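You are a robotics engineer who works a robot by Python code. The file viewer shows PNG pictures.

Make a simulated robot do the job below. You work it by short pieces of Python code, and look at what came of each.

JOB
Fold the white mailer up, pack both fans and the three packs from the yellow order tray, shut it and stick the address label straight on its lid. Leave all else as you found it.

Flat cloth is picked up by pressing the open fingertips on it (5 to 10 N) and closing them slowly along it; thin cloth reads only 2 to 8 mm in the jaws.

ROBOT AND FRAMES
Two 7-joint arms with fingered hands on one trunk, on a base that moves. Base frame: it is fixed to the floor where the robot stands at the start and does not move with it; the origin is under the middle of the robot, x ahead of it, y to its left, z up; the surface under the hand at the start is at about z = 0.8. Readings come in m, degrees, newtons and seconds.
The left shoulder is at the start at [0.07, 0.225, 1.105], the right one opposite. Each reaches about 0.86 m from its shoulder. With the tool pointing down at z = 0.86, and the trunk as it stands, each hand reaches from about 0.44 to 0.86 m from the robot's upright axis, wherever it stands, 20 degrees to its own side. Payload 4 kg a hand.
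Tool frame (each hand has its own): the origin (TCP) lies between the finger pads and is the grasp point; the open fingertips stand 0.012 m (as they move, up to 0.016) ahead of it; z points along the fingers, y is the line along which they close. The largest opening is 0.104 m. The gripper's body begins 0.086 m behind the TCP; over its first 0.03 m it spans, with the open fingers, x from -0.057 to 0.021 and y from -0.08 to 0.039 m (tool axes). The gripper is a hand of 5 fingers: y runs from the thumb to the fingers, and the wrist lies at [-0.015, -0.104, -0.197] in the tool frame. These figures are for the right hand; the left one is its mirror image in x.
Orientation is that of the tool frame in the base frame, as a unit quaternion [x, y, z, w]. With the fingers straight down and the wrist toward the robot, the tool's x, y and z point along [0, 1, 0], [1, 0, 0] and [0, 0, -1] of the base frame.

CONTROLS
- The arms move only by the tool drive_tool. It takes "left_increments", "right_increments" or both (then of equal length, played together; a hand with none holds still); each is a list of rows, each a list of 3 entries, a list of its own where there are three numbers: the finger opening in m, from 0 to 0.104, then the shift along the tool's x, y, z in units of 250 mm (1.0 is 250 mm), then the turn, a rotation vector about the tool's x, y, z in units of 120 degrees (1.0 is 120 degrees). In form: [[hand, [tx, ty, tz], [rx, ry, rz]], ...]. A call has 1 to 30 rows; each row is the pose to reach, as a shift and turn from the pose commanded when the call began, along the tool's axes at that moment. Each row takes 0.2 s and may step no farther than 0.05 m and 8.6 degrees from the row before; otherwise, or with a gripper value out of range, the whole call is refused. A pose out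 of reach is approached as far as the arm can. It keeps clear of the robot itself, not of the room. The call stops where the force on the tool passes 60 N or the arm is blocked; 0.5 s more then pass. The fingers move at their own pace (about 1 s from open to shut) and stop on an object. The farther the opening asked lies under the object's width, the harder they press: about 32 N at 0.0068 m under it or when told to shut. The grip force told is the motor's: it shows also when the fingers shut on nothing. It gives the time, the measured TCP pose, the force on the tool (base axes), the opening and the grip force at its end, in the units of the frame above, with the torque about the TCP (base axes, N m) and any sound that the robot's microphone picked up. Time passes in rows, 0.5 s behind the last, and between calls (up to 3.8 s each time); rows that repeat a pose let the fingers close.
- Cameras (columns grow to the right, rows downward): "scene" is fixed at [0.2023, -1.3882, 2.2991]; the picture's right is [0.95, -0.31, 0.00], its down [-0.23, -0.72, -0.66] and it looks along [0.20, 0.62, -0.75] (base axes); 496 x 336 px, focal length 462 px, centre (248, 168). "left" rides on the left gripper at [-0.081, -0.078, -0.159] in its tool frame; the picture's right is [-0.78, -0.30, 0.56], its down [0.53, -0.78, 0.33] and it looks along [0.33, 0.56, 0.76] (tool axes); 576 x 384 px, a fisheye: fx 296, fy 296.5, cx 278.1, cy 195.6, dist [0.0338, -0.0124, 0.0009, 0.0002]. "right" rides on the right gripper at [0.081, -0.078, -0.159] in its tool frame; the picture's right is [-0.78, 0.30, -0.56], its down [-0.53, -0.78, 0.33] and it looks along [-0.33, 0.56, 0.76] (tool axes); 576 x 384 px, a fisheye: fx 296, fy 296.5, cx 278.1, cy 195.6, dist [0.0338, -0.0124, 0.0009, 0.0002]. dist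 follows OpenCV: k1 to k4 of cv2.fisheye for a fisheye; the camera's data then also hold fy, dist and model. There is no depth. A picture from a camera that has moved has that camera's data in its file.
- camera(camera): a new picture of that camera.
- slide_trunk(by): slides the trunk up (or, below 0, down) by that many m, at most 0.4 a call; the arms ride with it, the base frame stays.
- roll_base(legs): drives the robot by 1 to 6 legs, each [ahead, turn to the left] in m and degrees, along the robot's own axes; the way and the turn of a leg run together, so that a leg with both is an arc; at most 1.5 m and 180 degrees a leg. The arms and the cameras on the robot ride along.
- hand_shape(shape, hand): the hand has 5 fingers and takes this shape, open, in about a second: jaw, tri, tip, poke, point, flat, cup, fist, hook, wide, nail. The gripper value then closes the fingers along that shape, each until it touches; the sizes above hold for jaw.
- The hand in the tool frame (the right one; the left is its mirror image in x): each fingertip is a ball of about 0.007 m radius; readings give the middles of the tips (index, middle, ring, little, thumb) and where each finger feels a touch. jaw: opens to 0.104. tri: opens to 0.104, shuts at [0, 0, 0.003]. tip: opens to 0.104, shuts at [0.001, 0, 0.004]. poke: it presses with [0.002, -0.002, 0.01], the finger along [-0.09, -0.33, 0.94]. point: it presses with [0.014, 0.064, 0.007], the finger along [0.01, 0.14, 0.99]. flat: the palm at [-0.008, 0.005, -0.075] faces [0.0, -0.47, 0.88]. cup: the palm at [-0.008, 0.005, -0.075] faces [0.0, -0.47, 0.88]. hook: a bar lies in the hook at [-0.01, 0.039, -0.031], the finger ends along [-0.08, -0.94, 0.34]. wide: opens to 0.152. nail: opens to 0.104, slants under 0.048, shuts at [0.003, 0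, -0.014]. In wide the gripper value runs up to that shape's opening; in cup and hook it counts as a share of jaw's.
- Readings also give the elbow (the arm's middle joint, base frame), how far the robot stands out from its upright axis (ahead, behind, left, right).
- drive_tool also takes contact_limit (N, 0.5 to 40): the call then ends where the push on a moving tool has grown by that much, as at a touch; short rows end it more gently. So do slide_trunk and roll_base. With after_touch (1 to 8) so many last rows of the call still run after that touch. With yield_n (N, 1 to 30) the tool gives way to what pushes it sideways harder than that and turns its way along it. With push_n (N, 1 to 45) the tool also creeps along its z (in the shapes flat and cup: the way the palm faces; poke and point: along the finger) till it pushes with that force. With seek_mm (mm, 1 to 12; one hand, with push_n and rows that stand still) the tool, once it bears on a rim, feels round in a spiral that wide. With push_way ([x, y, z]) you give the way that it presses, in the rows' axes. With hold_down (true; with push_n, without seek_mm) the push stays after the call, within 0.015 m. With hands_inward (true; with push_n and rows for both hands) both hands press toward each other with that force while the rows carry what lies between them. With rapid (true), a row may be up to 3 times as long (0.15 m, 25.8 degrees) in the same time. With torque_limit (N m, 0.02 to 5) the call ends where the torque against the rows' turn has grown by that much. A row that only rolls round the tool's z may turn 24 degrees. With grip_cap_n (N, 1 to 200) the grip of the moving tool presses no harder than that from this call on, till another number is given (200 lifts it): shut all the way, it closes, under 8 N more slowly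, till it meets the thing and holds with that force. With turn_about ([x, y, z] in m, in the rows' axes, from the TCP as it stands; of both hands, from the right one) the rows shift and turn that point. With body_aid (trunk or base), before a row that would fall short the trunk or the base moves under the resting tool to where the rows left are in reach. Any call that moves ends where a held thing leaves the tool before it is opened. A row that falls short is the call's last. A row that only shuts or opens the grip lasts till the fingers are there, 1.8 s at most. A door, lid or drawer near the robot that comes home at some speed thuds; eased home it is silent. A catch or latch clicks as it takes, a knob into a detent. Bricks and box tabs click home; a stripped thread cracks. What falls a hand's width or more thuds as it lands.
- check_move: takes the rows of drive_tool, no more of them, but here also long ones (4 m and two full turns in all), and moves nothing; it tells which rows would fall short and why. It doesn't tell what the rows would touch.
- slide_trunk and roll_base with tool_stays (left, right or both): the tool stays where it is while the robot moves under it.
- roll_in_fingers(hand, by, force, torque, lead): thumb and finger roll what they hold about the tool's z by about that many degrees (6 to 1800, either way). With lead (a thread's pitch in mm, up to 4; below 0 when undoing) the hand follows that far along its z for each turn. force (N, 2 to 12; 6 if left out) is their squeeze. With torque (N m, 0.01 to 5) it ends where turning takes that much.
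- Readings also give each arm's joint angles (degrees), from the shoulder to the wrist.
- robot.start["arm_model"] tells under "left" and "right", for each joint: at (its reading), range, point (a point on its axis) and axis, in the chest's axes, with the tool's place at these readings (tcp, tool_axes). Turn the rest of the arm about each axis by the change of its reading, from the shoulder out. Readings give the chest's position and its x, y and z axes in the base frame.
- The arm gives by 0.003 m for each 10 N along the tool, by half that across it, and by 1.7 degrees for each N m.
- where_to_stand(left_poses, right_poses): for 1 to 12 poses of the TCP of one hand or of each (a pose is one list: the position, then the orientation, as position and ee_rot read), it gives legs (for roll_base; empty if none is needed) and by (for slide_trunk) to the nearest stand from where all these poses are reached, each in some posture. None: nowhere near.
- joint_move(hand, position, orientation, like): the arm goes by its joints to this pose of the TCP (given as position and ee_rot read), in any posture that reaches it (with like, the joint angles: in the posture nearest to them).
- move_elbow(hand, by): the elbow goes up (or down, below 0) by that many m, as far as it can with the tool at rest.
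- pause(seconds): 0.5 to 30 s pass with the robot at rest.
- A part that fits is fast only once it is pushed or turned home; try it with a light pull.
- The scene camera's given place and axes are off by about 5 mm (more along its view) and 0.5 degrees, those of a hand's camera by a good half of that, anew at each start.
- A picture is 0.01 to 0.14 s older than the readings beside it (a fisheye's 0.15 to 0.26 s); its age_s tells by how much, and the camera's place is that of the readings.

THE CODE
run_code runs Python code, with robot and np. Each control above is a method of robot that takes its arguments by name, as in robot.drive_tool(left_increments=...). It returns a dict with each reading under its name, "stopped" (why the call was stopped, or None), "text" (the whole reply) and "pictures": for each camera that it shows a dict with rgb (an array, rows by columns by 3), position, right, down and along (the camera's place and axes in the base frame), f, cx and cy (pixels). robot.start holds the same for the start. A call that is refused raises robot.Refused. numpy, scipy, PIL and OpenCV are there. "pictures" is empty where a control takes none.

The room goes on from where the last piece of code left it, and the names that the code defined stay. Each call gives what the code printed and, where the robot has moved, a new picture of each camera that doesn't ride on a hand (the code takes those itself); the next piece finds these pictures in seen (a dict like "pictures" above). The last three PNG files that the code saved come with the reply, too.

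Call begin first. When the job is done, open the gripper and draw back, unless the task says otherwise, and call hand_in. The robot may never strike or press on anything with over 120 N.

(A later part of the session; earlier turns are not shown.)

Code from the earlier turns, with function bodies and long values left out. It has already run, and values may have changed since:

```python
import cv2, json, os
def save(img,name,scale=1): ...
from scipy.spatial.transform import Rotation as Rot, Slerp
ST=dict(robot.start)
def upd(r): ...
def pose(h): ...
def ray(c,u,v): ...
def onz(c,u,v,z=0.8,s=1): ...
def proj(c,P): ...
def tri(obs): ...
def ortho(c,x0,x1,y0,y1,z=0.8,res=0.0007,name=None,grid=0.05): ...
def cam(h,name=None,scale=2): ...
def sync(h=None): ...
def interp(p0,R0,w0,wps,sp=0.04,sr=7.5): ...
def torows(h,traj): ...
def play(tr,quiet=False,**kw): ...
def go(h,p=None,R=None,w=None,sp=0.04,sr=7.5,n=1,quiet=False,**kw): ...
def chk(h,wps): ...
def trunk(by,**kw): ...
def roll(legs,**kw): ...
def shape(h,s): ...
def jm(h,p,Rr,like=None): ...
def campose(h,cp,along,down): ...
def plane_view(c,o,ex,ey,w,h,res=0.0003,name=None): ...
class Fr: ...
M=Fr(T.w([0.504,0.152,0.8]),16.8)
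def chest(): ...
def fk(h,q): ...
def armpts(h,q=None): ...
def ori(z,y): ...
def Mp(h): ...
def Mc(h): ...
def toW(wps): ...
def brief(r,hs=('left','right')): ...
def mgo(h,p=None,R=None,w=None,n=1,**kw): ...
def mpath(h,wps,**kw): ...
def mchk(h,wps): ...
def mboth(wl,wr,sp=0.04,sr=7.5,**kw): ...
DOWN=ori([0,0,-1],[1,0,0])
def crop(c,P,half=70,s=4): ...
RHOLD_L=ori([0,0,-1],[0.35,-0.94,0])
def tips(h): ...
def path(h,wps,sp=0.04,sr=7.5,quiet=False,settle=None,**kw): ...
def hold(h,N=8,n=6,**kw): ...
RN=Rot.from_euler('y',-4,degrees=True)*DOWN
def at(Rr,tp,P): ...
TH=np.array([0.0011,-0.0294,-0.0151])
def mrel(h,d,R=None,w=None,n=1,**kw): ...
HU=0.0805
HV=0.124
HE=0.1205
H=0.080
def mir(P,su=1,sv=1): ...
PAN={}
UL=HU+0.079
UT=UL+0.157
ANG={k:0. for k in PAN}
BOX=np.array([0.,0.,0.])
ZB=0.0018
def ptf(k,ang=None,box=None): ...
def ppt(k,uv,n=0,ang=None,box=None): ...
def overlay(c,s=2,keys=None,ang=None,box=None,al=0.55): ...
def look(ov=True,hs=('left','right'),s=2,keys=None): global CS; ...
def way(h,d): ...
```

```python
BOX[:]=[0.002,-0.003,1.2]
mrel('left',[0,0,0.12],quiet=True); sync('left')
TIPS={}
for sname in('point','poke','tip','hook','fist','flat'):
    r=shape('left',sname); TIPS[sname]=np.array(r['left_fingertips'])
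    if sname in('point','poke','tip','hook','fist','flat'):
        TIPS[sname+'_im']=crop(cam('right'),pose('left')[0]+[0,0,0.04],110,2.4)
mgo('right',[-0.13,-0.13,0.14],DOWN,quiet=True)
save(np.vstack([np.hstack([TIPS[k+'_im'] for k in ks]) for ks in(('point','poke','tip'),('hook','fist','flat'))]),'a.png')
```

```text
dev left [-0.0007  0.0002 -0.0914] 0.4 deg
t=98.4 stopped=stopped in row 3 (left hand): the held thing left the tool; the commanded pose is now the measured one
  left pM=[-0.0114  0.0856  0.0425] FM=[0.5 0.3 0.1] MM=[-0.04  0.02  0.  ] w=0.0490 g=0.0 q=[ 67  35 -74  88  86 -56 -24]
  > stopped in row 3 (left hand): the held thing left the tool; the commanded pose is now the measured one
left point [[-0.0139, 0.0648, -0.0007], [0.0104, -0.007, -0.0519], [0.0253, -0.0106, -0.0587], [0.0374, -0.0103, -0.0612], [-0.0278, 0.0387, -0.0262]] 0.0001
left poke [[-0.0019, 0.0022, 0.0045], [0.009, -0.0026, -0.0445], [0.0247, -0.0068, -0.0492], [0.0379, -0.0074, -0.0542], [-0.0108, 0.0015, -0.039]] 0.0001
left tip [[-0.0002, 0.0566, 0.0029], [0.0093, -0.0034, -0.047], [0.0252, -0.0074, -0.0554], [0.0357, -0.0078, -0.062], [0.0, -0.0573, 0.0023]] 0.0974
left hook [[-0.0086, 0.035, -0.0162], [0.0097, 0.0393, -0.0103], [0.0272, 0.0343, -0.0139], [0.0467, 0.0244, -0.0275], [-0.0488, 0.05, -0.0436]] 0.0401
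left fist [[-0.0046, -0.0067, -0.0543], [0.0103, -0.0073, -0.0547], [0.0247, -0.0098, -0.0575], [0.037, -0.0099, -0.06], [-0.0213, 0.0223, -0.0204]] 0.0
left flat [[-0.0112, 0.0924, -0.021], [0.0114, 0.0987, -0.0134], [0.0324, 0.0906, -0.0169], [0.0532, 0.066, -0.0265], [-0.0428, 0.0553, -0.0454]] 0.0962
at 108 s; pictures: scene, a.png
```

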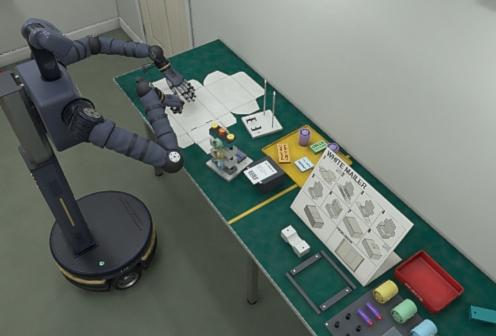

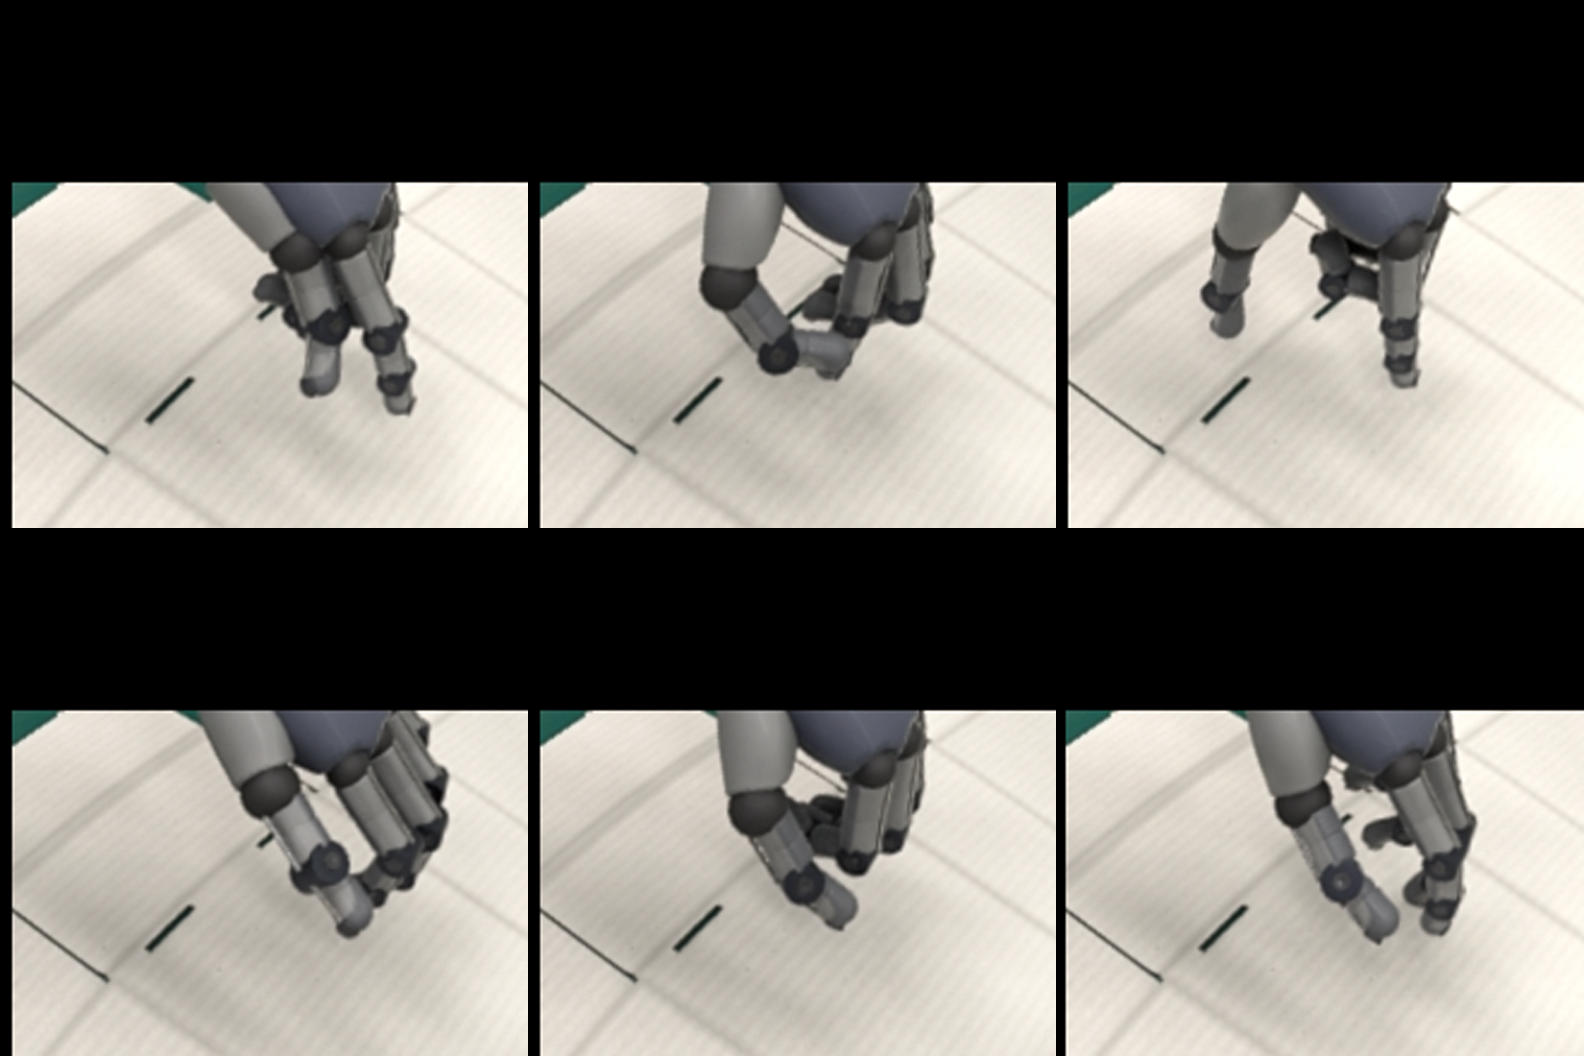

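```python
mgo('left',[-0.02,0.15,0.16],RHOLD_L,quiet=True)
roll([[-0.12,0]])
shape('right','flat')
def yawR(deg): return Rot.from_euler('z',deg,degrees=True)
def pitchR(deg): return Rot.from_euler('y',-deg,degrees=True)   # + : fingers tilt forward/up
def HR(yaw=0,pitch=0,roll=0): return yawR(yaw)*pitchR(pitch)*Rot.from_euler('x',roll,degrees=True)*DOWN
FM={'left':np.array([0.0114,0.0987,-0.0134]),'right':np.array([-0.0114,0.0987,-0.0134])}
RL,RR=HR(-30,8),HR(30,8)
mchk('left',[(at(RL,FM['left'],[0.04,0.09,0.03]),RL,None),(at(RL,FM['left'],[-0.05,0.13,0.01]),RL,None)])
mchk('right',[(at(RR,FM['right'],[0.04,-0.08,0.03]),RR,None),(at(RR,FM['right'],[-0.05,-0.04,0.01]),RR,None)])
mboth([(at(RL,FM['left'],[0.04,0.09,0.06]),RL,None),(at(RL,FM['left'],[0.04,0.09,0.022]),RL,None,4),(None,None,None,2)],[(at(RR,FM['right'],[0.04,-0.08,0.06]),RR,None),(at(RR,FM['right'],[0.04,-0.08,0.022]),RR,None,4),(None,None,None,2)])
for h,Rr,v in(('left',RL,0.09),('right',RR,-0.08)):
    mgo(h,at(Rr,FM[h],[0.04,v,0.0]),Rr,sp=0.002,contact_limit=3); print(tips(h)); print(armpts(h))
```

```text
t=111.3 stopped=None
  left pM=[-0.14    0.1496  0.1582] FM=[-0.   0.2 -0.3] MM=[0.01 0.01 0.02] w=0.0003 g=0.1 q=[ 76  45 -68  94  96 -68 -25]
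  right pM=[-0.2508 -0.1312  0.1385] FM=[ 0.   0.  -0.4] MM=[-0.01  0.04 -0.02] w=0.0449 g=0.0 q=[  53   42  -52  136   40 -108   69]
[-0.2268, 0.1013, 17.8]
right flat [[0.0092, 0.0906, -0.0181], [-0.0108, 0.0995, -0.0136], [-0.0333, 0.0892, -0.0151], [-0.0563, 0.0661, -0.0271], [0.0492, 0.0511, -0.0456]] 0.0
left every row is in reach
right every row is in reach
t=114.8 stopped=None
  left pM=[-0.0489  0.1282 -0.0055] FM=[-0.2  0.7  0.2] MM=[ 0.01 -0.   -0.02] w=0.0003 g=0.1 q=[ 60  36 -75  84  50 -42  23]
  right pM=[-0.0496 -0.1169 -0.0046] FM=[-0.6  0.7  1.1] MM=[-0.03 -0.    0.02] w=0.0000 g=0.1 q=[ 50  35 -59  86  47 -49  16]
  > left_mean force: [-0.41, -0.02, 0.43]
  > right_mean force: [-0.23, -0.38, -0.28]
t=117.5 stopped=None
  left pM=[-0.0489  0.1276 -0.0268] FM=[-0.4 -0.1 -0.2] MM=[-0.04 -0.09 -0.01] w=0.0003 g=0.1 q=[ 59  35 -75  82  49 -40  23]
  > left_touch: [-, [0.0109, 0.1064, -0.0148], -, -, -]
[[ 0.0255  0.0721  0.0118]
 [ 0.0449  0.0863  0.0075]
 [ 0.0489  0.1089  0.0105]
 [ 0.0389  0.1406  0.0194]
 [-0.0258  0.0672  0.0281]]
[[-0.6288  0.2313  0.3451]
 [-0.3878  0.4072  0.2029]
 [-0.1565  0.2054  0.1551]
 [-0.05    0.1269 -0.0252]]
t=120.2 stopped=None
  right pM=[-0.0495 -0.118  -0.0252] FM=[-0.8 -0.1  1.1] MM=[ 0.08 -0.14  0.01] w=0.0000 g=0.0 q=[ 48  34 -59  84  46 -46  15]
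  > left_touch: [-, [0.0103, 0.1043, -0.0143], -, -, -]
  > right_touch: [[0.0119, 0.0924, -0.0161], [-0.0109, 0.1047, -0.0142], -, -, -]
[[ 0.0225 -0.0621  0.0102]
 [ 0.0444 -0.0758  0.0092]
 [ 0.0472 -0.099   0.013 ]
 [ 0.0374 -0.1302  0.0205]
 [-0.0271 -0.0583  0.0289]]
[[-0.6217 -0.2187  0.3451]
 [-0.4018 -0.3879  0.1654]
 [-0.1564 -0.1977  0.1547]
 [-0.0495 -0.1187 -0.0252]]
at 120 s; pictures: scene
```

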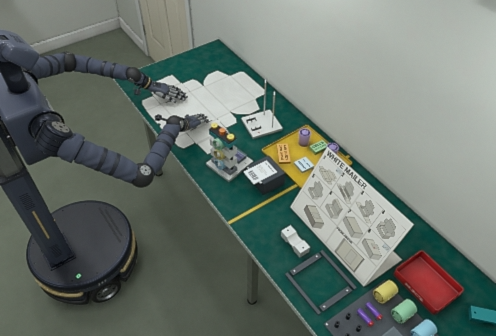

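```python
def brel(dl,dr=None,n=1,settle=2,**kw):
    dr=dl if dr is None else dr
    return mboth([(Mc('left')[0]+dl,None,None,n),(None,None,None,settle)],[(Mc('right')[0]+dr,None,None,n),(None,None,None,settle)],**kw)
brel(np.array([0,0,-0.003]),n=2)
brel(np.array([-0.085,0.04,0]),sp=0.008)
BOX[:]=[0.002-0.085,-0.003+0.04,1.2]
look();
```

```text
dev left [-0.0014 -0.0007  0.0039] 0.5 deg
t=121.5 stopped=None
  left pM=[-0.0503  0.1278 -0.0261] FM=[-1.   0.1  1.6] MM=[-0.13 -0.22  0.03] w=0.0003 g=0.1 q=[ 58  35 -75  82  49 -39  23]
  right pM=[-0.0497 -0.1186 -0.0276] FM=[-0.8 -0.4  4.3] MM=[ 0.18 -0.39 -0.01] w=0.0000 g=0.1 q=[ 48  34 -59  84  45 -45  15]
  > left_mean force: [-0.37, 0.1, 1.62]
  > left_touch: [-, [0.0099, 0.1063, -0.0139], -, -, -]
  > right_mean force: [-1.09, -0.6, 3.07]
  > right_touch: [-, [-0.0109, 0.1052, -0.0157], -, -, -]
  dev right [ 0.0004 -0.0019  0.0041] 0.7 deg
t=124.5 stopped=None
  left pM=[-0.1336  0.168  -0.0271] FM=[ 1.9 -0.5  2.8] MM=[-0.14 -0.26  0.01] w=0.0003 g=0.0 q=[ 50  49 -72 102  40 -41  32]
  right pM=[-0.1339 -0.08   -0.0259] FM=[ 1.1 -1.3  3.6] MM=[ 0.15 -0.26 -0.11] w=0.0000 g=0.2 q=[ 40  37 -59 103  30 -53  31]
  > left_mean force: [0.95, -0.57, 2.88]
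  > left_touch: [-, [0.0116, 0.1054, -0.0145], -, -, -]
  > right_mean force: [1.25, -0.2, 3.23]
  > right_touch: [-, [-0.01, 0.1065, -0.0143], -, -, -]
at 125 s; pictures: scene, l.png, r.png
```

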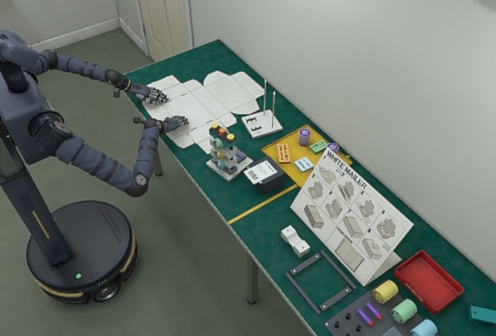

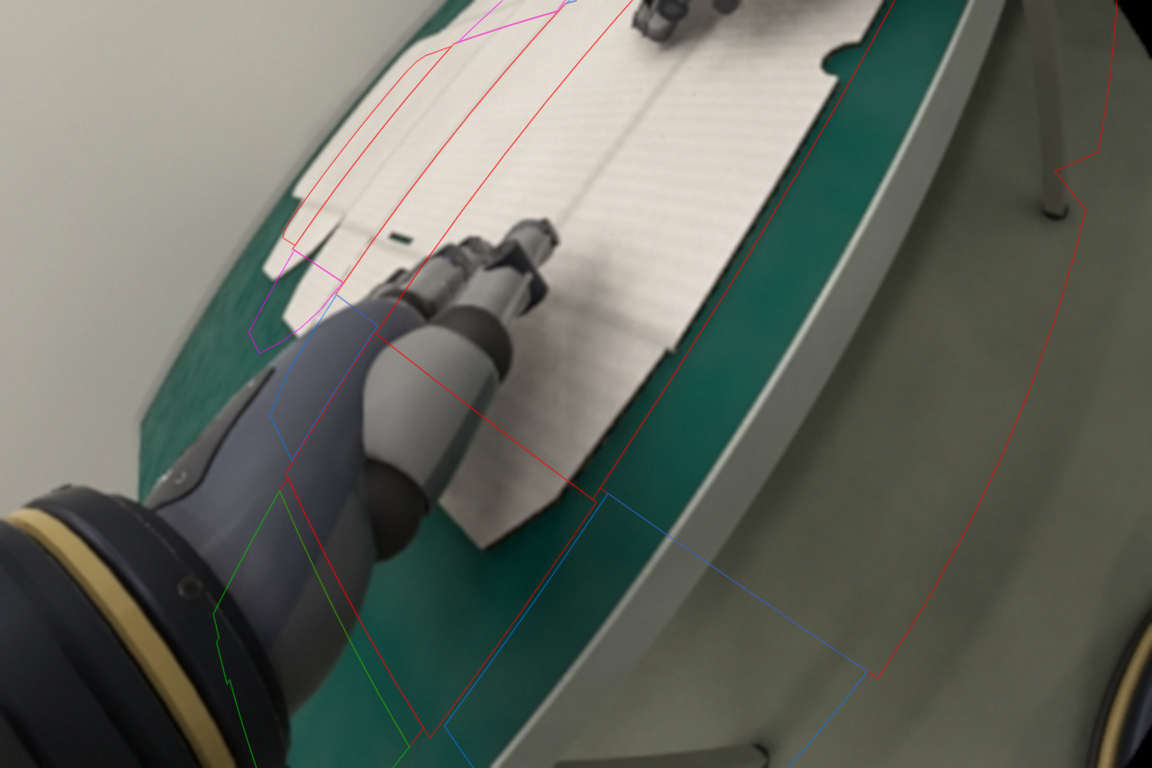

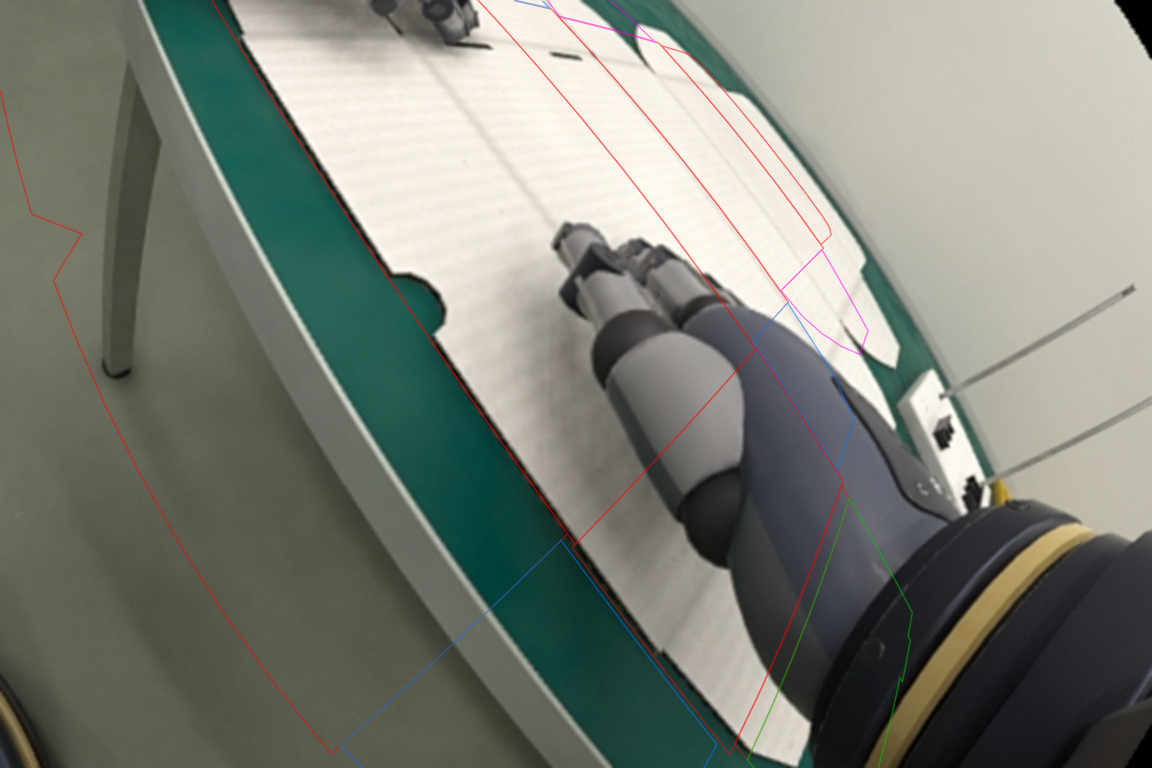

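```python
BOX[:]=[0.002,-0.003,1.2]
brel(np.array([0.02,0,0.10]),quiet=True)
shape('left','nail');shape('right','nail')
sync()
IX={'left':np.array([-0.0011,0.0296,-0.014]),'right':np.array([0.0011,0.0296,-0.014])}
RP=HR(0,-5)
for h,v in(('left',0.165),('right',-0.165)):
    P=ppt('base',(0.172,v))
    mchk(h,[(at(RP,IX[h],P+[0,0,0.06]),RP,0.045),(at(RP,IX[h],P+[0,0,0.006]),RP,0.045),(at(RP,IX[h],P+[-0.1,0.04,0.006]),RP,0.045)])
```

```text
left nail [[0.0001, 0.0592, 0.002], [0.0092, -0.0033, -0.0433], [0.0251, -0.0068, -0.0508], [0.0379, -0.0079, -0.0553], [-0.009, -0.0507, 0.0043]] 0.0931
right nail [[0.0007, 0.0589, 0.0017], [-0.0092, -0.0029, -0.0418], [-0.0251, -0.0078, -0.0478], [-0.0369, -0.0083, -0.0556], [0.0109, -0.0518, 0.0041]] 0.0934
left left hand would fall short: row 1, 2, 3 (row 1: the arm is stretched; short by 0.043 m and 5.0 degrees; another posture of the arm reaches the last pose; with body_aid the robot looks for a place from which the rows are in reach)
right right hand would fall short: row 1, 2, 3 (row 1: the arm is stretched; short by 0.045 m and 5.0 degrees; another posture of the arm reaches the last pose; with body_aid the robot looks for a place from which the rows are in reach)
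at 128 s; pictures: scene
```

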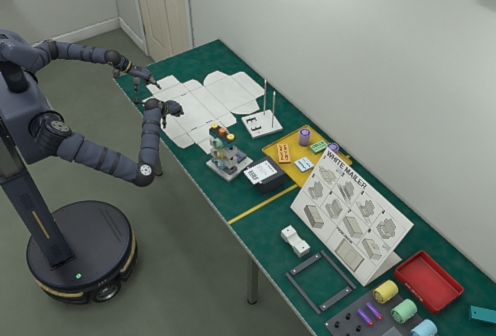

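```python
mboth([(None,RP,0.045)],[(None,RP,0.045)],quiet=True)
roll([[0.08,0]]); trunk(-0.04)
PP={h:ppt('base',(0.171,v)) for h,v in(('left',0.158),('right',-0.158))}
if all([mchk(h,[(at(RP,IX[h],PP[h]+[0,0,0.06]),RP,0.045),(at(RP,IX[h],PP[h]+[0,0,0.006]),RP,0.045)]) for h in PP]):
    mboth(*[[(at(RP,IX[h],PP[h]+[0,0,0.07]),RP,0.045),(at(RP,IX[h],PP[h]+[0,0,0.02]),RP,0.045,4),(None,None,None,3)] for h in('left','right')])
    print(tips('left')[[0,4]],tips('right')[[0,4]])
    look();
```

```text
t=132.4 stopped=None
  left pM=[-0.0324  0.1704  0.0681] FM=[ 0.7  0.4 -0.3] MM=[-0.02  0.06  0.02] w=0.0444 g=0.1 q=[ 66  40 -71 102  46 -79  58]
  right pM=[-0.0326 -0.076   0.0698] FM=[1.6 0.2 0.3] MM=[-0.01  0.07 -0.01] w=0.0455 g=0.2 q=[ 55  26 -56 100  33 -92  55]
[-0.1564, 0.1253, 17.9]
t=133.5 stopped=None
  left pM=[-0.0342  0.1694  0.0319] FM=[0.2 0.4 0.6] MM=[0.02 0.02 0.04] w=0.0444 g=0.1 q=[ 66  40 -71 102  46 -79  58]
  right pM=[-0.0354 -0.0767  0.0314] FM=[-0.1 -0.1 -0.3] MM=[ 0.01 -0.    0.  ] w=0.0455 g=0.2 q=[ 55  26 -56 100  33 -92  55]
left every row is in reach
right every row is in reach
t=136.2 stopped=None
  left pM=[0.1379 0.1603 0.0071] FM=[ 0.5 -0.5  0.4] MM=[-0.01 -0.01 -0.01] w=0.0444 g=0.0 q=[ 74  13 -70  43  52 -61  30]
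  right pM=[ 0.1465 -0.1584  0.0078] FM=[-0.2 -0.8 -0.2] MM=[-0.01 -0.01  0.02] w=0.0455 g=0.1 q=[ 68  13 -51  43  39 -66  24]
  > left_mean force: [0.0, -0.05, 0.28]
  > right_mean force: [-0.04, 0.31, -0.19]
[[0.1687 0.1592 0.0182]
 [0.1093 0.1589 0.0251]] [[ 0.1778 -0.1572  0.019 ]
 [ 0.1181 -0.1571  0.0249]]
at 136 s; pictures: scene, l.png, r.png
```

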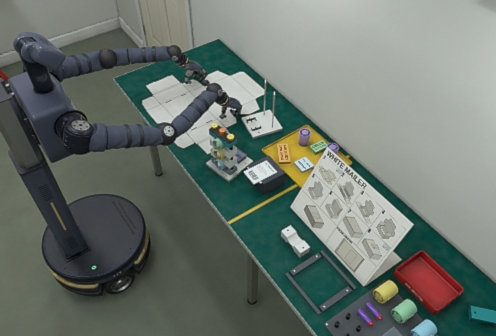

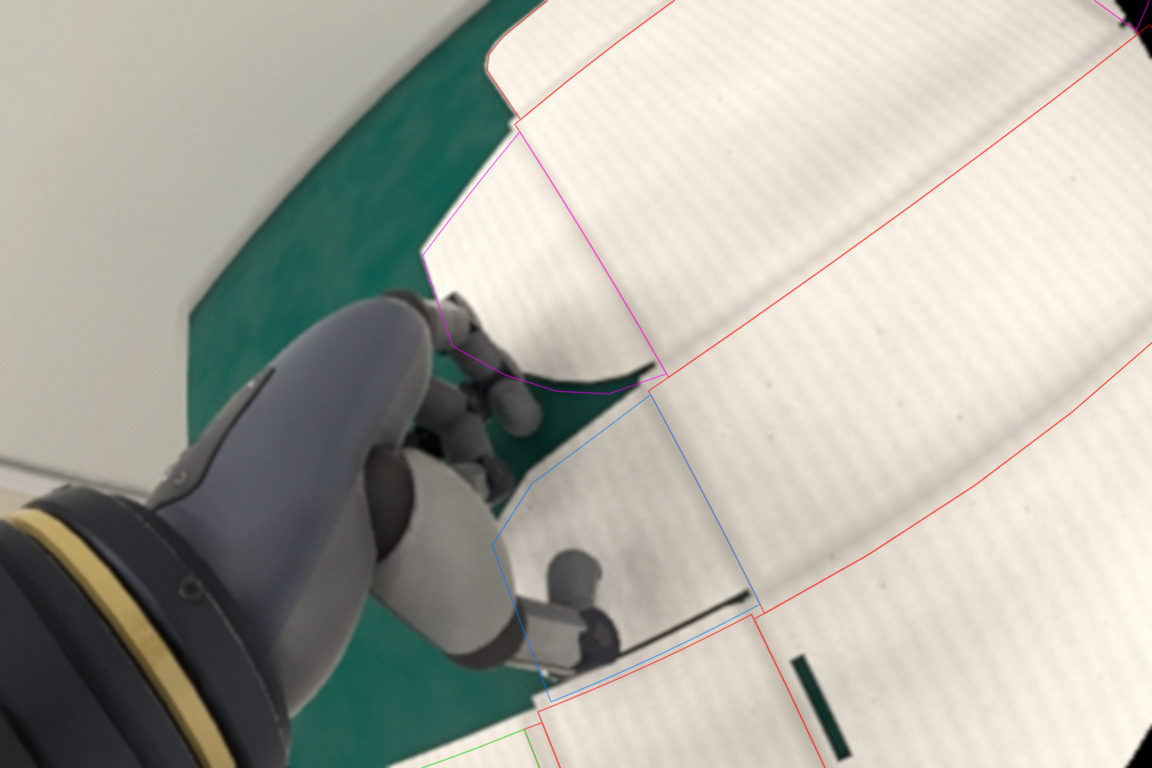

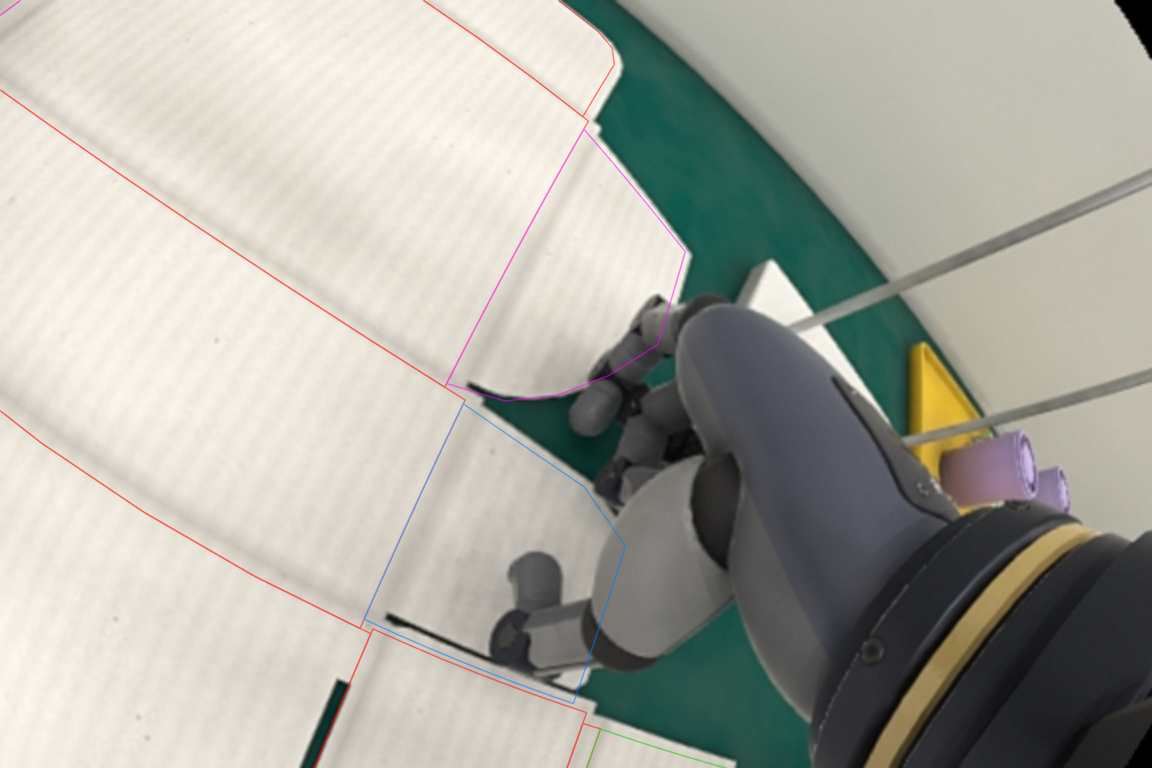

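```python
for h in('left','right'):
    mgo(h,at(RP,IX[h],PP[h]+[0.001,0,-0.002]),RP,sp=0.002,contact_limit=2.5); print(tips(h)[[0,4]])
brel(np.array([-0.03,0,-0.0005]),sp=0.005)
BOX[:]=[0.002-0.02,-0.003,0.6]
look();
```

```text
dev left [-0.0005  0.0003  0.0085] 0.2 deg
t=138.7 stopped=stopped in row 10 (left hand): the force on the tool changed by as much as was asked; the commanded pose now lies on the row's line, as far along as the tool got
  left pM=[ 0.1395  0.16   -0.0031] FM=[-0.2  0.6  2.4] MM=[-0.04 -0.02  0.  ] w=0.0441 g=0.0 q=[ 73  12 -69  41  52 -59  29]
  > left_touch: [[-0.0058, 0.0256, -0.0063], -, -, -, -]
  > stopped in row 10 (left hand): the force on the tool changed by as much as was asked; the commanded pose now lies on the row's line, as far along as the tool got
[[0.169  0.1589 0.0086]
 [0.1109 0.1587 0.0148]]
  dev right [0.0011 0.0006 0.008 ] 0.1 deg
t=141.3 stopped=stopped in row 10 (right hand): the force on the tool changed by as much as was asked; the commanded pose now lies on the row's line, as far along as the tool got
  right pM=[ 0.1478 -0.1582 -0.0036] FM=[ 0.7 -0.3  2.2] MM=[ 0.03 -0.05 -0.02] w=0.0447 g=0.0 q=[ 67  13 -51  42  38 -64  24]
  > left_touch: [[-0.005, 0.0262, -0.006], -, -, -, -]
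  > right_touch: [[0.0051, 0.0261, -0.0062], -, -, -, -]
  > stopped in row 10 (right hand): the force on the tool changed by as much as was asked; the commanded pose now lies on the row's line, as far along as the tool got
[[ 0.1781 -0.1573  0.009 ]
 [ 0.1195 -0.157   0.0135]]
t=143.3 stopped=None
  left pM=[ 0.1101  0.1613 -0.0053] FM=[ 0.6 -0.9  2.3] MM=[-0.01 -0.07 -0.02] w=0.0441 g=0.0 q=[ 70  19 -70  56  49 -64  37]
  right pM=[ 0.1178 -0.1582 -0.0045] FM=[2.  0.2 2.4] MM=[ 0.01 -0.13  0.  ] w=0.0450 g=0.1 q=[ 63  18 -51  57  37 -69  29]
  > left_mean force: [0.95, 0.8, 1.7]
  > left_touch: [[-0.003, 0.0247, -0.0079], -, -, -, -]
  > right_mean force: [2.09, 0.12, 3.15]
  > right_touch: [[0.0026, 0.0252, -0.0062], -, -, -, -]
at 143 s; pictures: scene, l.png, r.png
```

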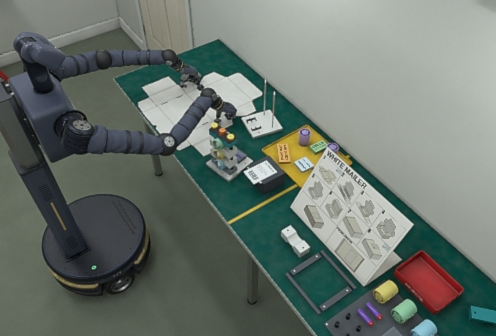

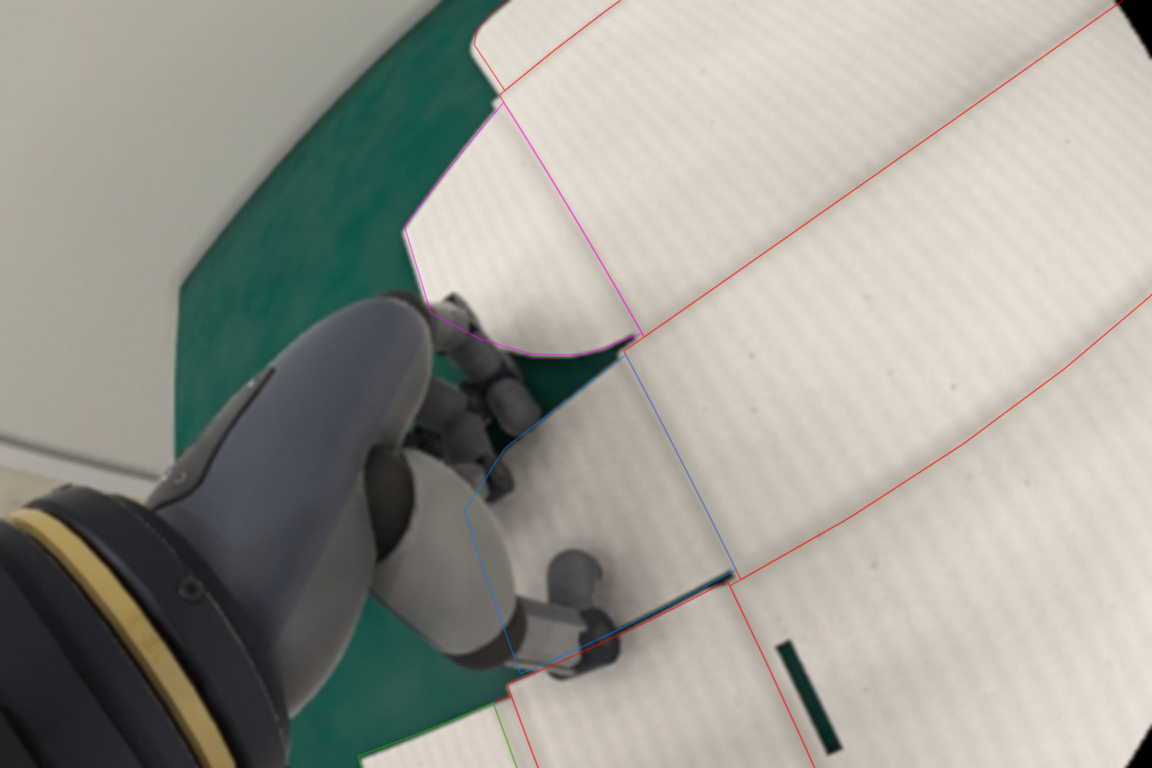

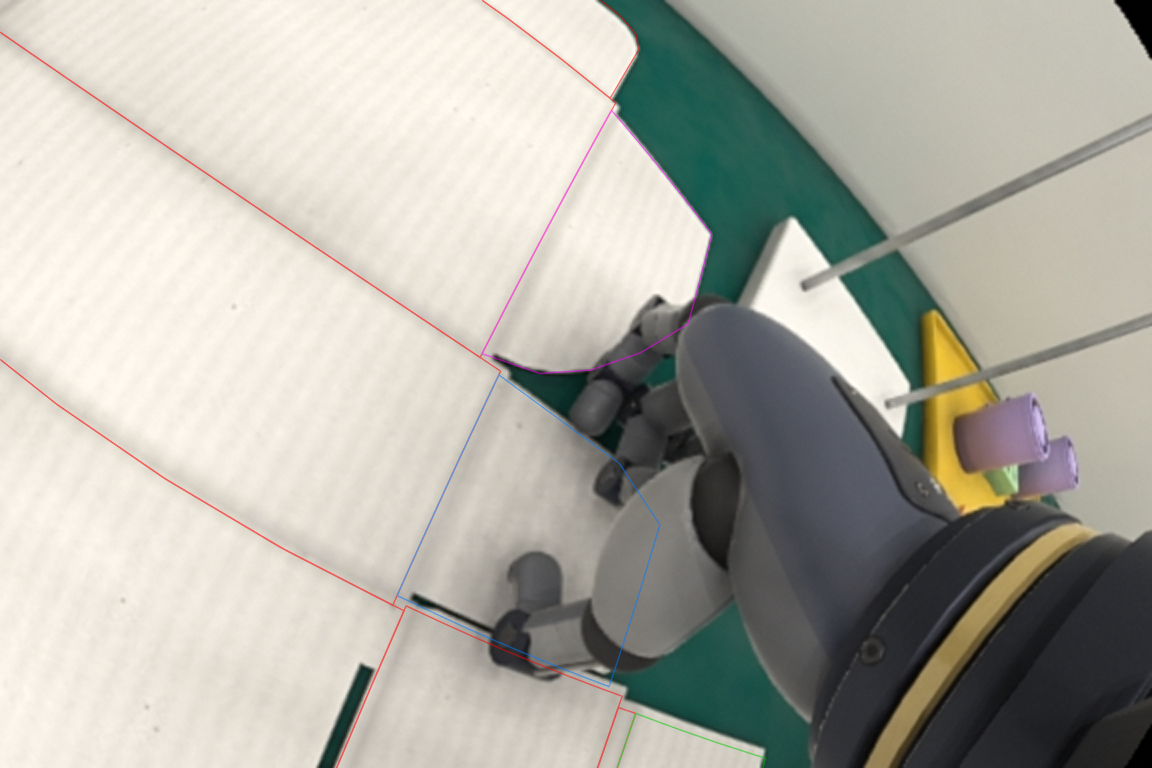

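```python
brel(np.array([-0.138,0,0.0005]),np.array([-0.143,0,0.0005]),sp=0.008)
BOX[:]=[0.002-0.02-0.14,-0.003,0]
brel(np.array([0.004,0,0.03]),sp=0.01,quiet=True)
brel(np.array([-0.03,0,0.10]),quiet=True)
look();
```

```text
t=147.5 stopped=None
  left pM=[-0.0286  0.159  -0.0035] FM=[1.6 0.7 0.9] MM=[-0.   -0.04  0.02] w=0.0446 g=0.1 q=[ 62  37 -71  98  42 -76  58]
  right pM=[-0.0252 -0.1603 -0.0046] FM=[ 0.9 -0.1  4.4] MM=[-0.   -0.07  0.02] w=0.0451 g=0.1 q=[ 48  35 -50 100  34 -84  47]
  > left_mean force: [0.81, 0.95, 1.37]
  > left_touch: [[-0.0016, 0.025, -0.0091], -, -, -, -]
  > right_mean force: [1.16, 0.08, 2.4]
  > right_touch: [[0.0044, 0.0266, -0.0072], -, -, -, -]
  dev left [-0.0018  0.0024 -0.003 ] 0.1 deg
at 150 s; pictures: scene, l.png, r.png
```

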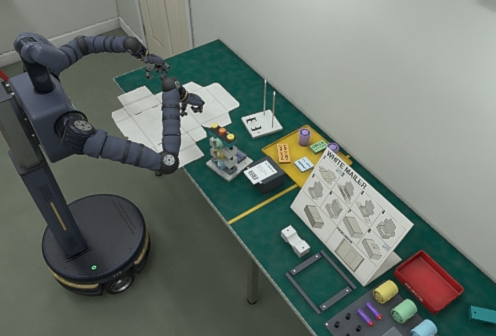

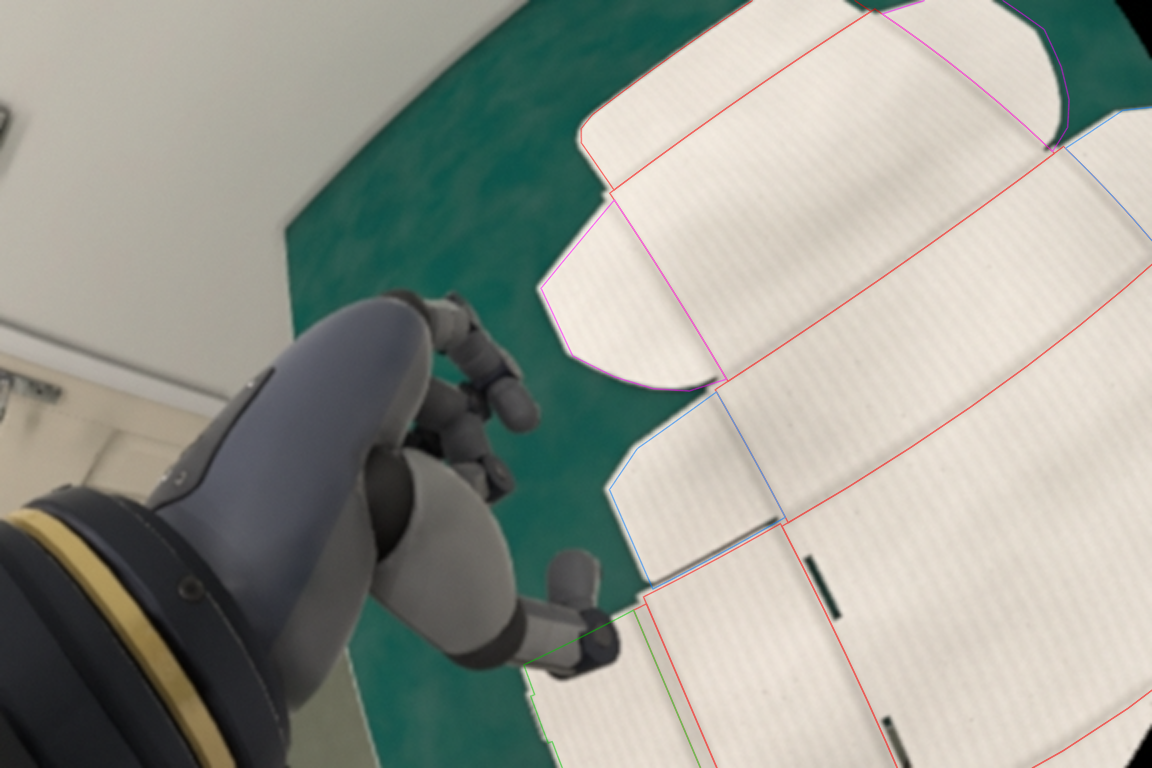

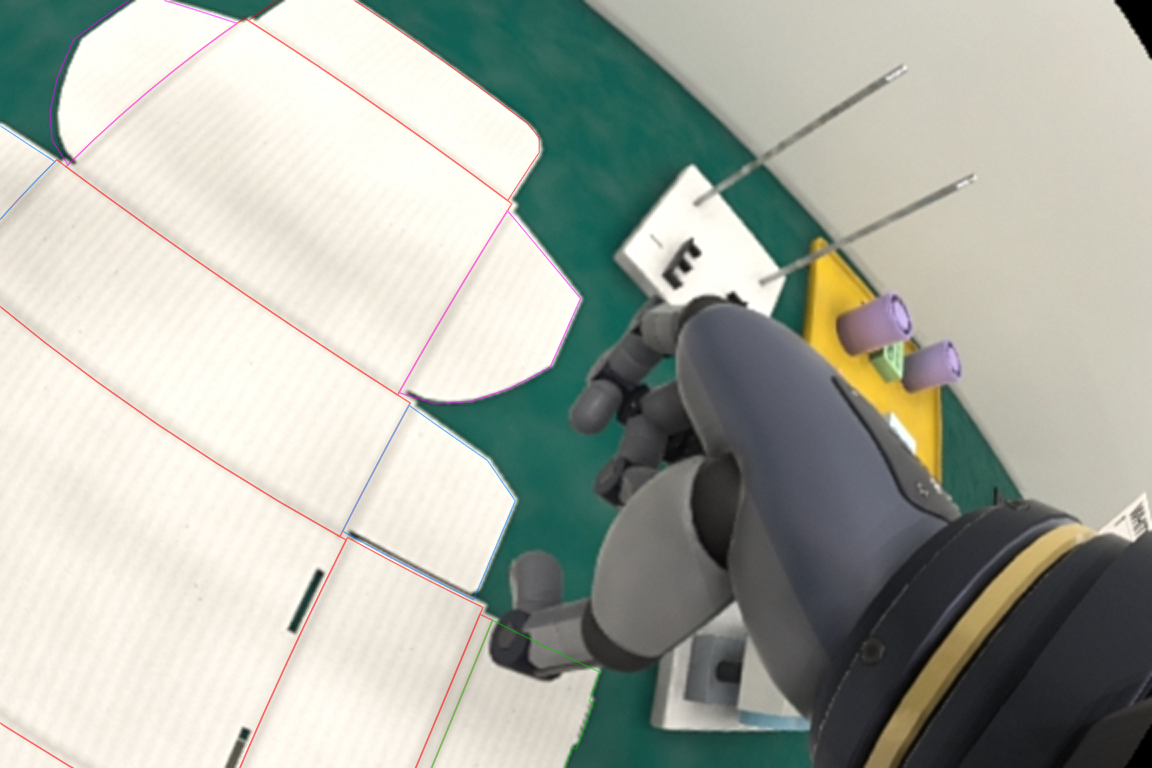

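```python
def Bp(p): return yawR(BOX[2]).apply(np.array(p,float))+[BOX[0],BOX[1],0]
def BR(Rr): return yawR(BOX[2])*Rr
def Bl(p): return yawR(-BOX[2]).apply(np.array(p,float)-[BOX[0],BOX[1],0])
roll([[-0.19,0]])
print(M.l([*ST['robot x, y, heading'][:2],0.8]))
shape('left','jaw'); sync()
def place_holder(h,P,Rr,N=12,w=0.05,via=0.10):
    mpath(h,[(Bp([P[0],P[1],via]),BR(Rr),w),(Bp([P[0],P[1],0.022]),BR(Rr),w,3)],quiet=True)
    mgo(h,Bp([P[0],P[1],0.004]),BR(Rr),sp=0.002,contact_limit=2.5,quiet=True)
    return hold(h,N)
place_holder('left',(0.03,0.07),RHOLD_L)
TH6=np.array([0.0001,-0.0379,-0.0061])
def fw(th,v=-0.05,r=0.066,off=0.009):
    t=np.radians(th); d=np.array([-np.cos(t),0,np.sin(t)]); n=np.array([np.sin(t),0,np.cos(t)])
    Rr=HR(0,max(0,45*(1-max(th,0)/90)))
    return at(BR(Rr),TH6,Bp(np.array([-HU,v,0.001])+r*d-off*n)),BR(Rr)
p0,R0=fw(-8)
wp=[(p0+[-0.04,0,0.13],R0,0.06),(p0+[-0.04,0,0],R0,0.06),(p0,R0,0.06)]
mchk('right',wp+[(*fw(t),0.06) for t in(0,30,60,90,120)])
```

```text
t=152.0 stopped=None
  left pM=[-0.247   0.1596  0.1252] FM=[-0.1  0.2  1.1] MM=[ 0.04 -0.02  0.  ] w=0.0449 g=0.0 q=[ 74  40 -65 108  54 -91  59]
  right pM=[-0.2428 -0.1625  0.1268] FM=[ 0.1 -0.7  0.1] MM=[ 0.02 -0.03  0.01] w=0.0453 g=0.1 q=[  59   36  -45  109   45 -102   49]
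[-0.3327, 0.0701, 18.0]
[-0.8006  0.006   0.    ]
left jaw [[-0.0059, 0.0579, 0.0032], [0.0119, 0.0524, 0.0033], [0.0294, 0.0489, 0.0022], [0.0438, 0.0462, -0.0136], [-0.0019, -0.0583, 0.0023]] 0.0923
  dev left [-0.0009  0.0021  0.0035] 0.4 deg
  dev left [-0.0011 -0.0002  0.0103] 0.4 deg
t=157.8 stopped=stopped in row 6 (left hand): the force on the tool changed by as much as was asked; the commanded pose now lies on the row's line, as far along as the tool got
  left pM=[-0.1291  0.0671  0.0143] FM=[-0.1 -0.4  0.2] MM=[-0.04  0.02  0.  ] w=0.0501 g=0.1 q=[ 70  14 -62  50  86 -66 -46]
  > left_touch: [[-0.0104, 0.0346, 0.012], -, -, -, -]
  > stopped in row 6 (left hand): the force on the tool changed by as much as was asked; the commanded pose now lies on the row's line, as far along as the tool got
t=159.5 stopped=None
  left pM=[-0.128   0.0654  0.0141] FM=[ 0.4 -0.  12.7] MM=[0.23 0.09 0.  ] w=0.0495 g=0.1 q=[ 70  14 -62  49  86 -66 -46]
  > left_mean force: [-0.45, 0.56, 9.78]
  > left_touch: [[-0.0098, 0.0347, 0.0118], [0.008, 0.0313, 0.0119], -, -, [-0.0039, -0.0373, 0.0119]]
  > right_mean force: [-0.01, -0.15, 0.03]
right every row is in reach
at 160 s; pictures: scene
```

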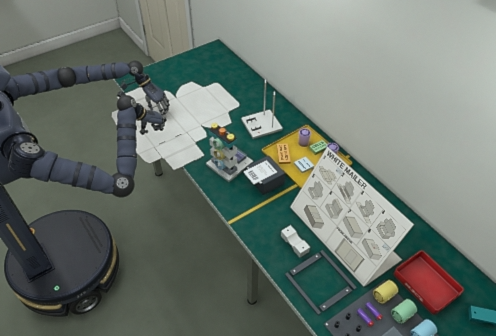

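```python
def mF(h,sec=1.5):
    r=upd(robot.pause(seconds=sec)); f=r.get(h+'_mean force',r[h+'_force']); return M.R.inv().apply(f).round(2)
mpath('right',wp[:2]); print(tips('right')[[0,4]])
mpath('right',wp[2:],sp=0.01,quiet=True); print(tips('right')[[0,4]],mF('right'))
for t in (0,10,20,30,45):
    mgo('right',*fw(t),sp=0.006,sr=4,quiet=True); print(t,Bl(tips('right')[4]),mF('right'),ST.get('right_touch'))
ANG['F']=45
look();
```

```text
t=163.4 stopped=None
  right pM=[-0.3117 -0.0521  0.0021] FM=[-0.5 -0.4  0.3] MM=[0.01 0.02 0.01] w=0.0602 g=0.1 q=[ 36  32 -84 121 -43 -87  87]
  > left_mean force: [0.72, 0.3, 12.05]
  > left_touch: [[-0.0104, 0.0335, 0.0123], [0.0082, 0.0307, 0.0124], -, -, [-0.0034, -0.0358, 0.0124]]
  > right_mean force: [-0.01, 0.27, -0.23]
[[-0.2899 -0.0519  0.0321]
 [-0.3434 -0.0518 -0.0196]]
[[-0.2493 -0.0522  0.0337]
 [-0.3028 -0.0522 -0.018 ]] [ 0.03 -0.17 -0.2 ]
0 [-0.1473 -0.0503 -0.0087] [-0.1  -0.22  0.07] [[0.0044, 0.0266, -0.0072], None, None, None, None]
10 [-0.147  -0.0495  0.0015] [-0.46 -0.04 -2.03] [None, None, None, None, [-0.0012, -0.0373, -0.0146]]
20 [-0.1472 -0.0491  0.012 ] [-1.06 -0.45 -3.65] [None, None, None, None, [-0.0011, -0.0369, -0.0134]]
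30 [-0.1428 -0.0505  0.0243] [-2.18 -1.42 -3.64] [None, None, None, None, [-0.001, -0.0346, -0.0111]]
45 [-0.135  -0.0516  0.04  ] [-3.97 -2.24 -2.93] [None, None, None, None, [0.0001, -0.0337, -0.0089]]
at 180 s; pictures: scene, l.png, r.png
```

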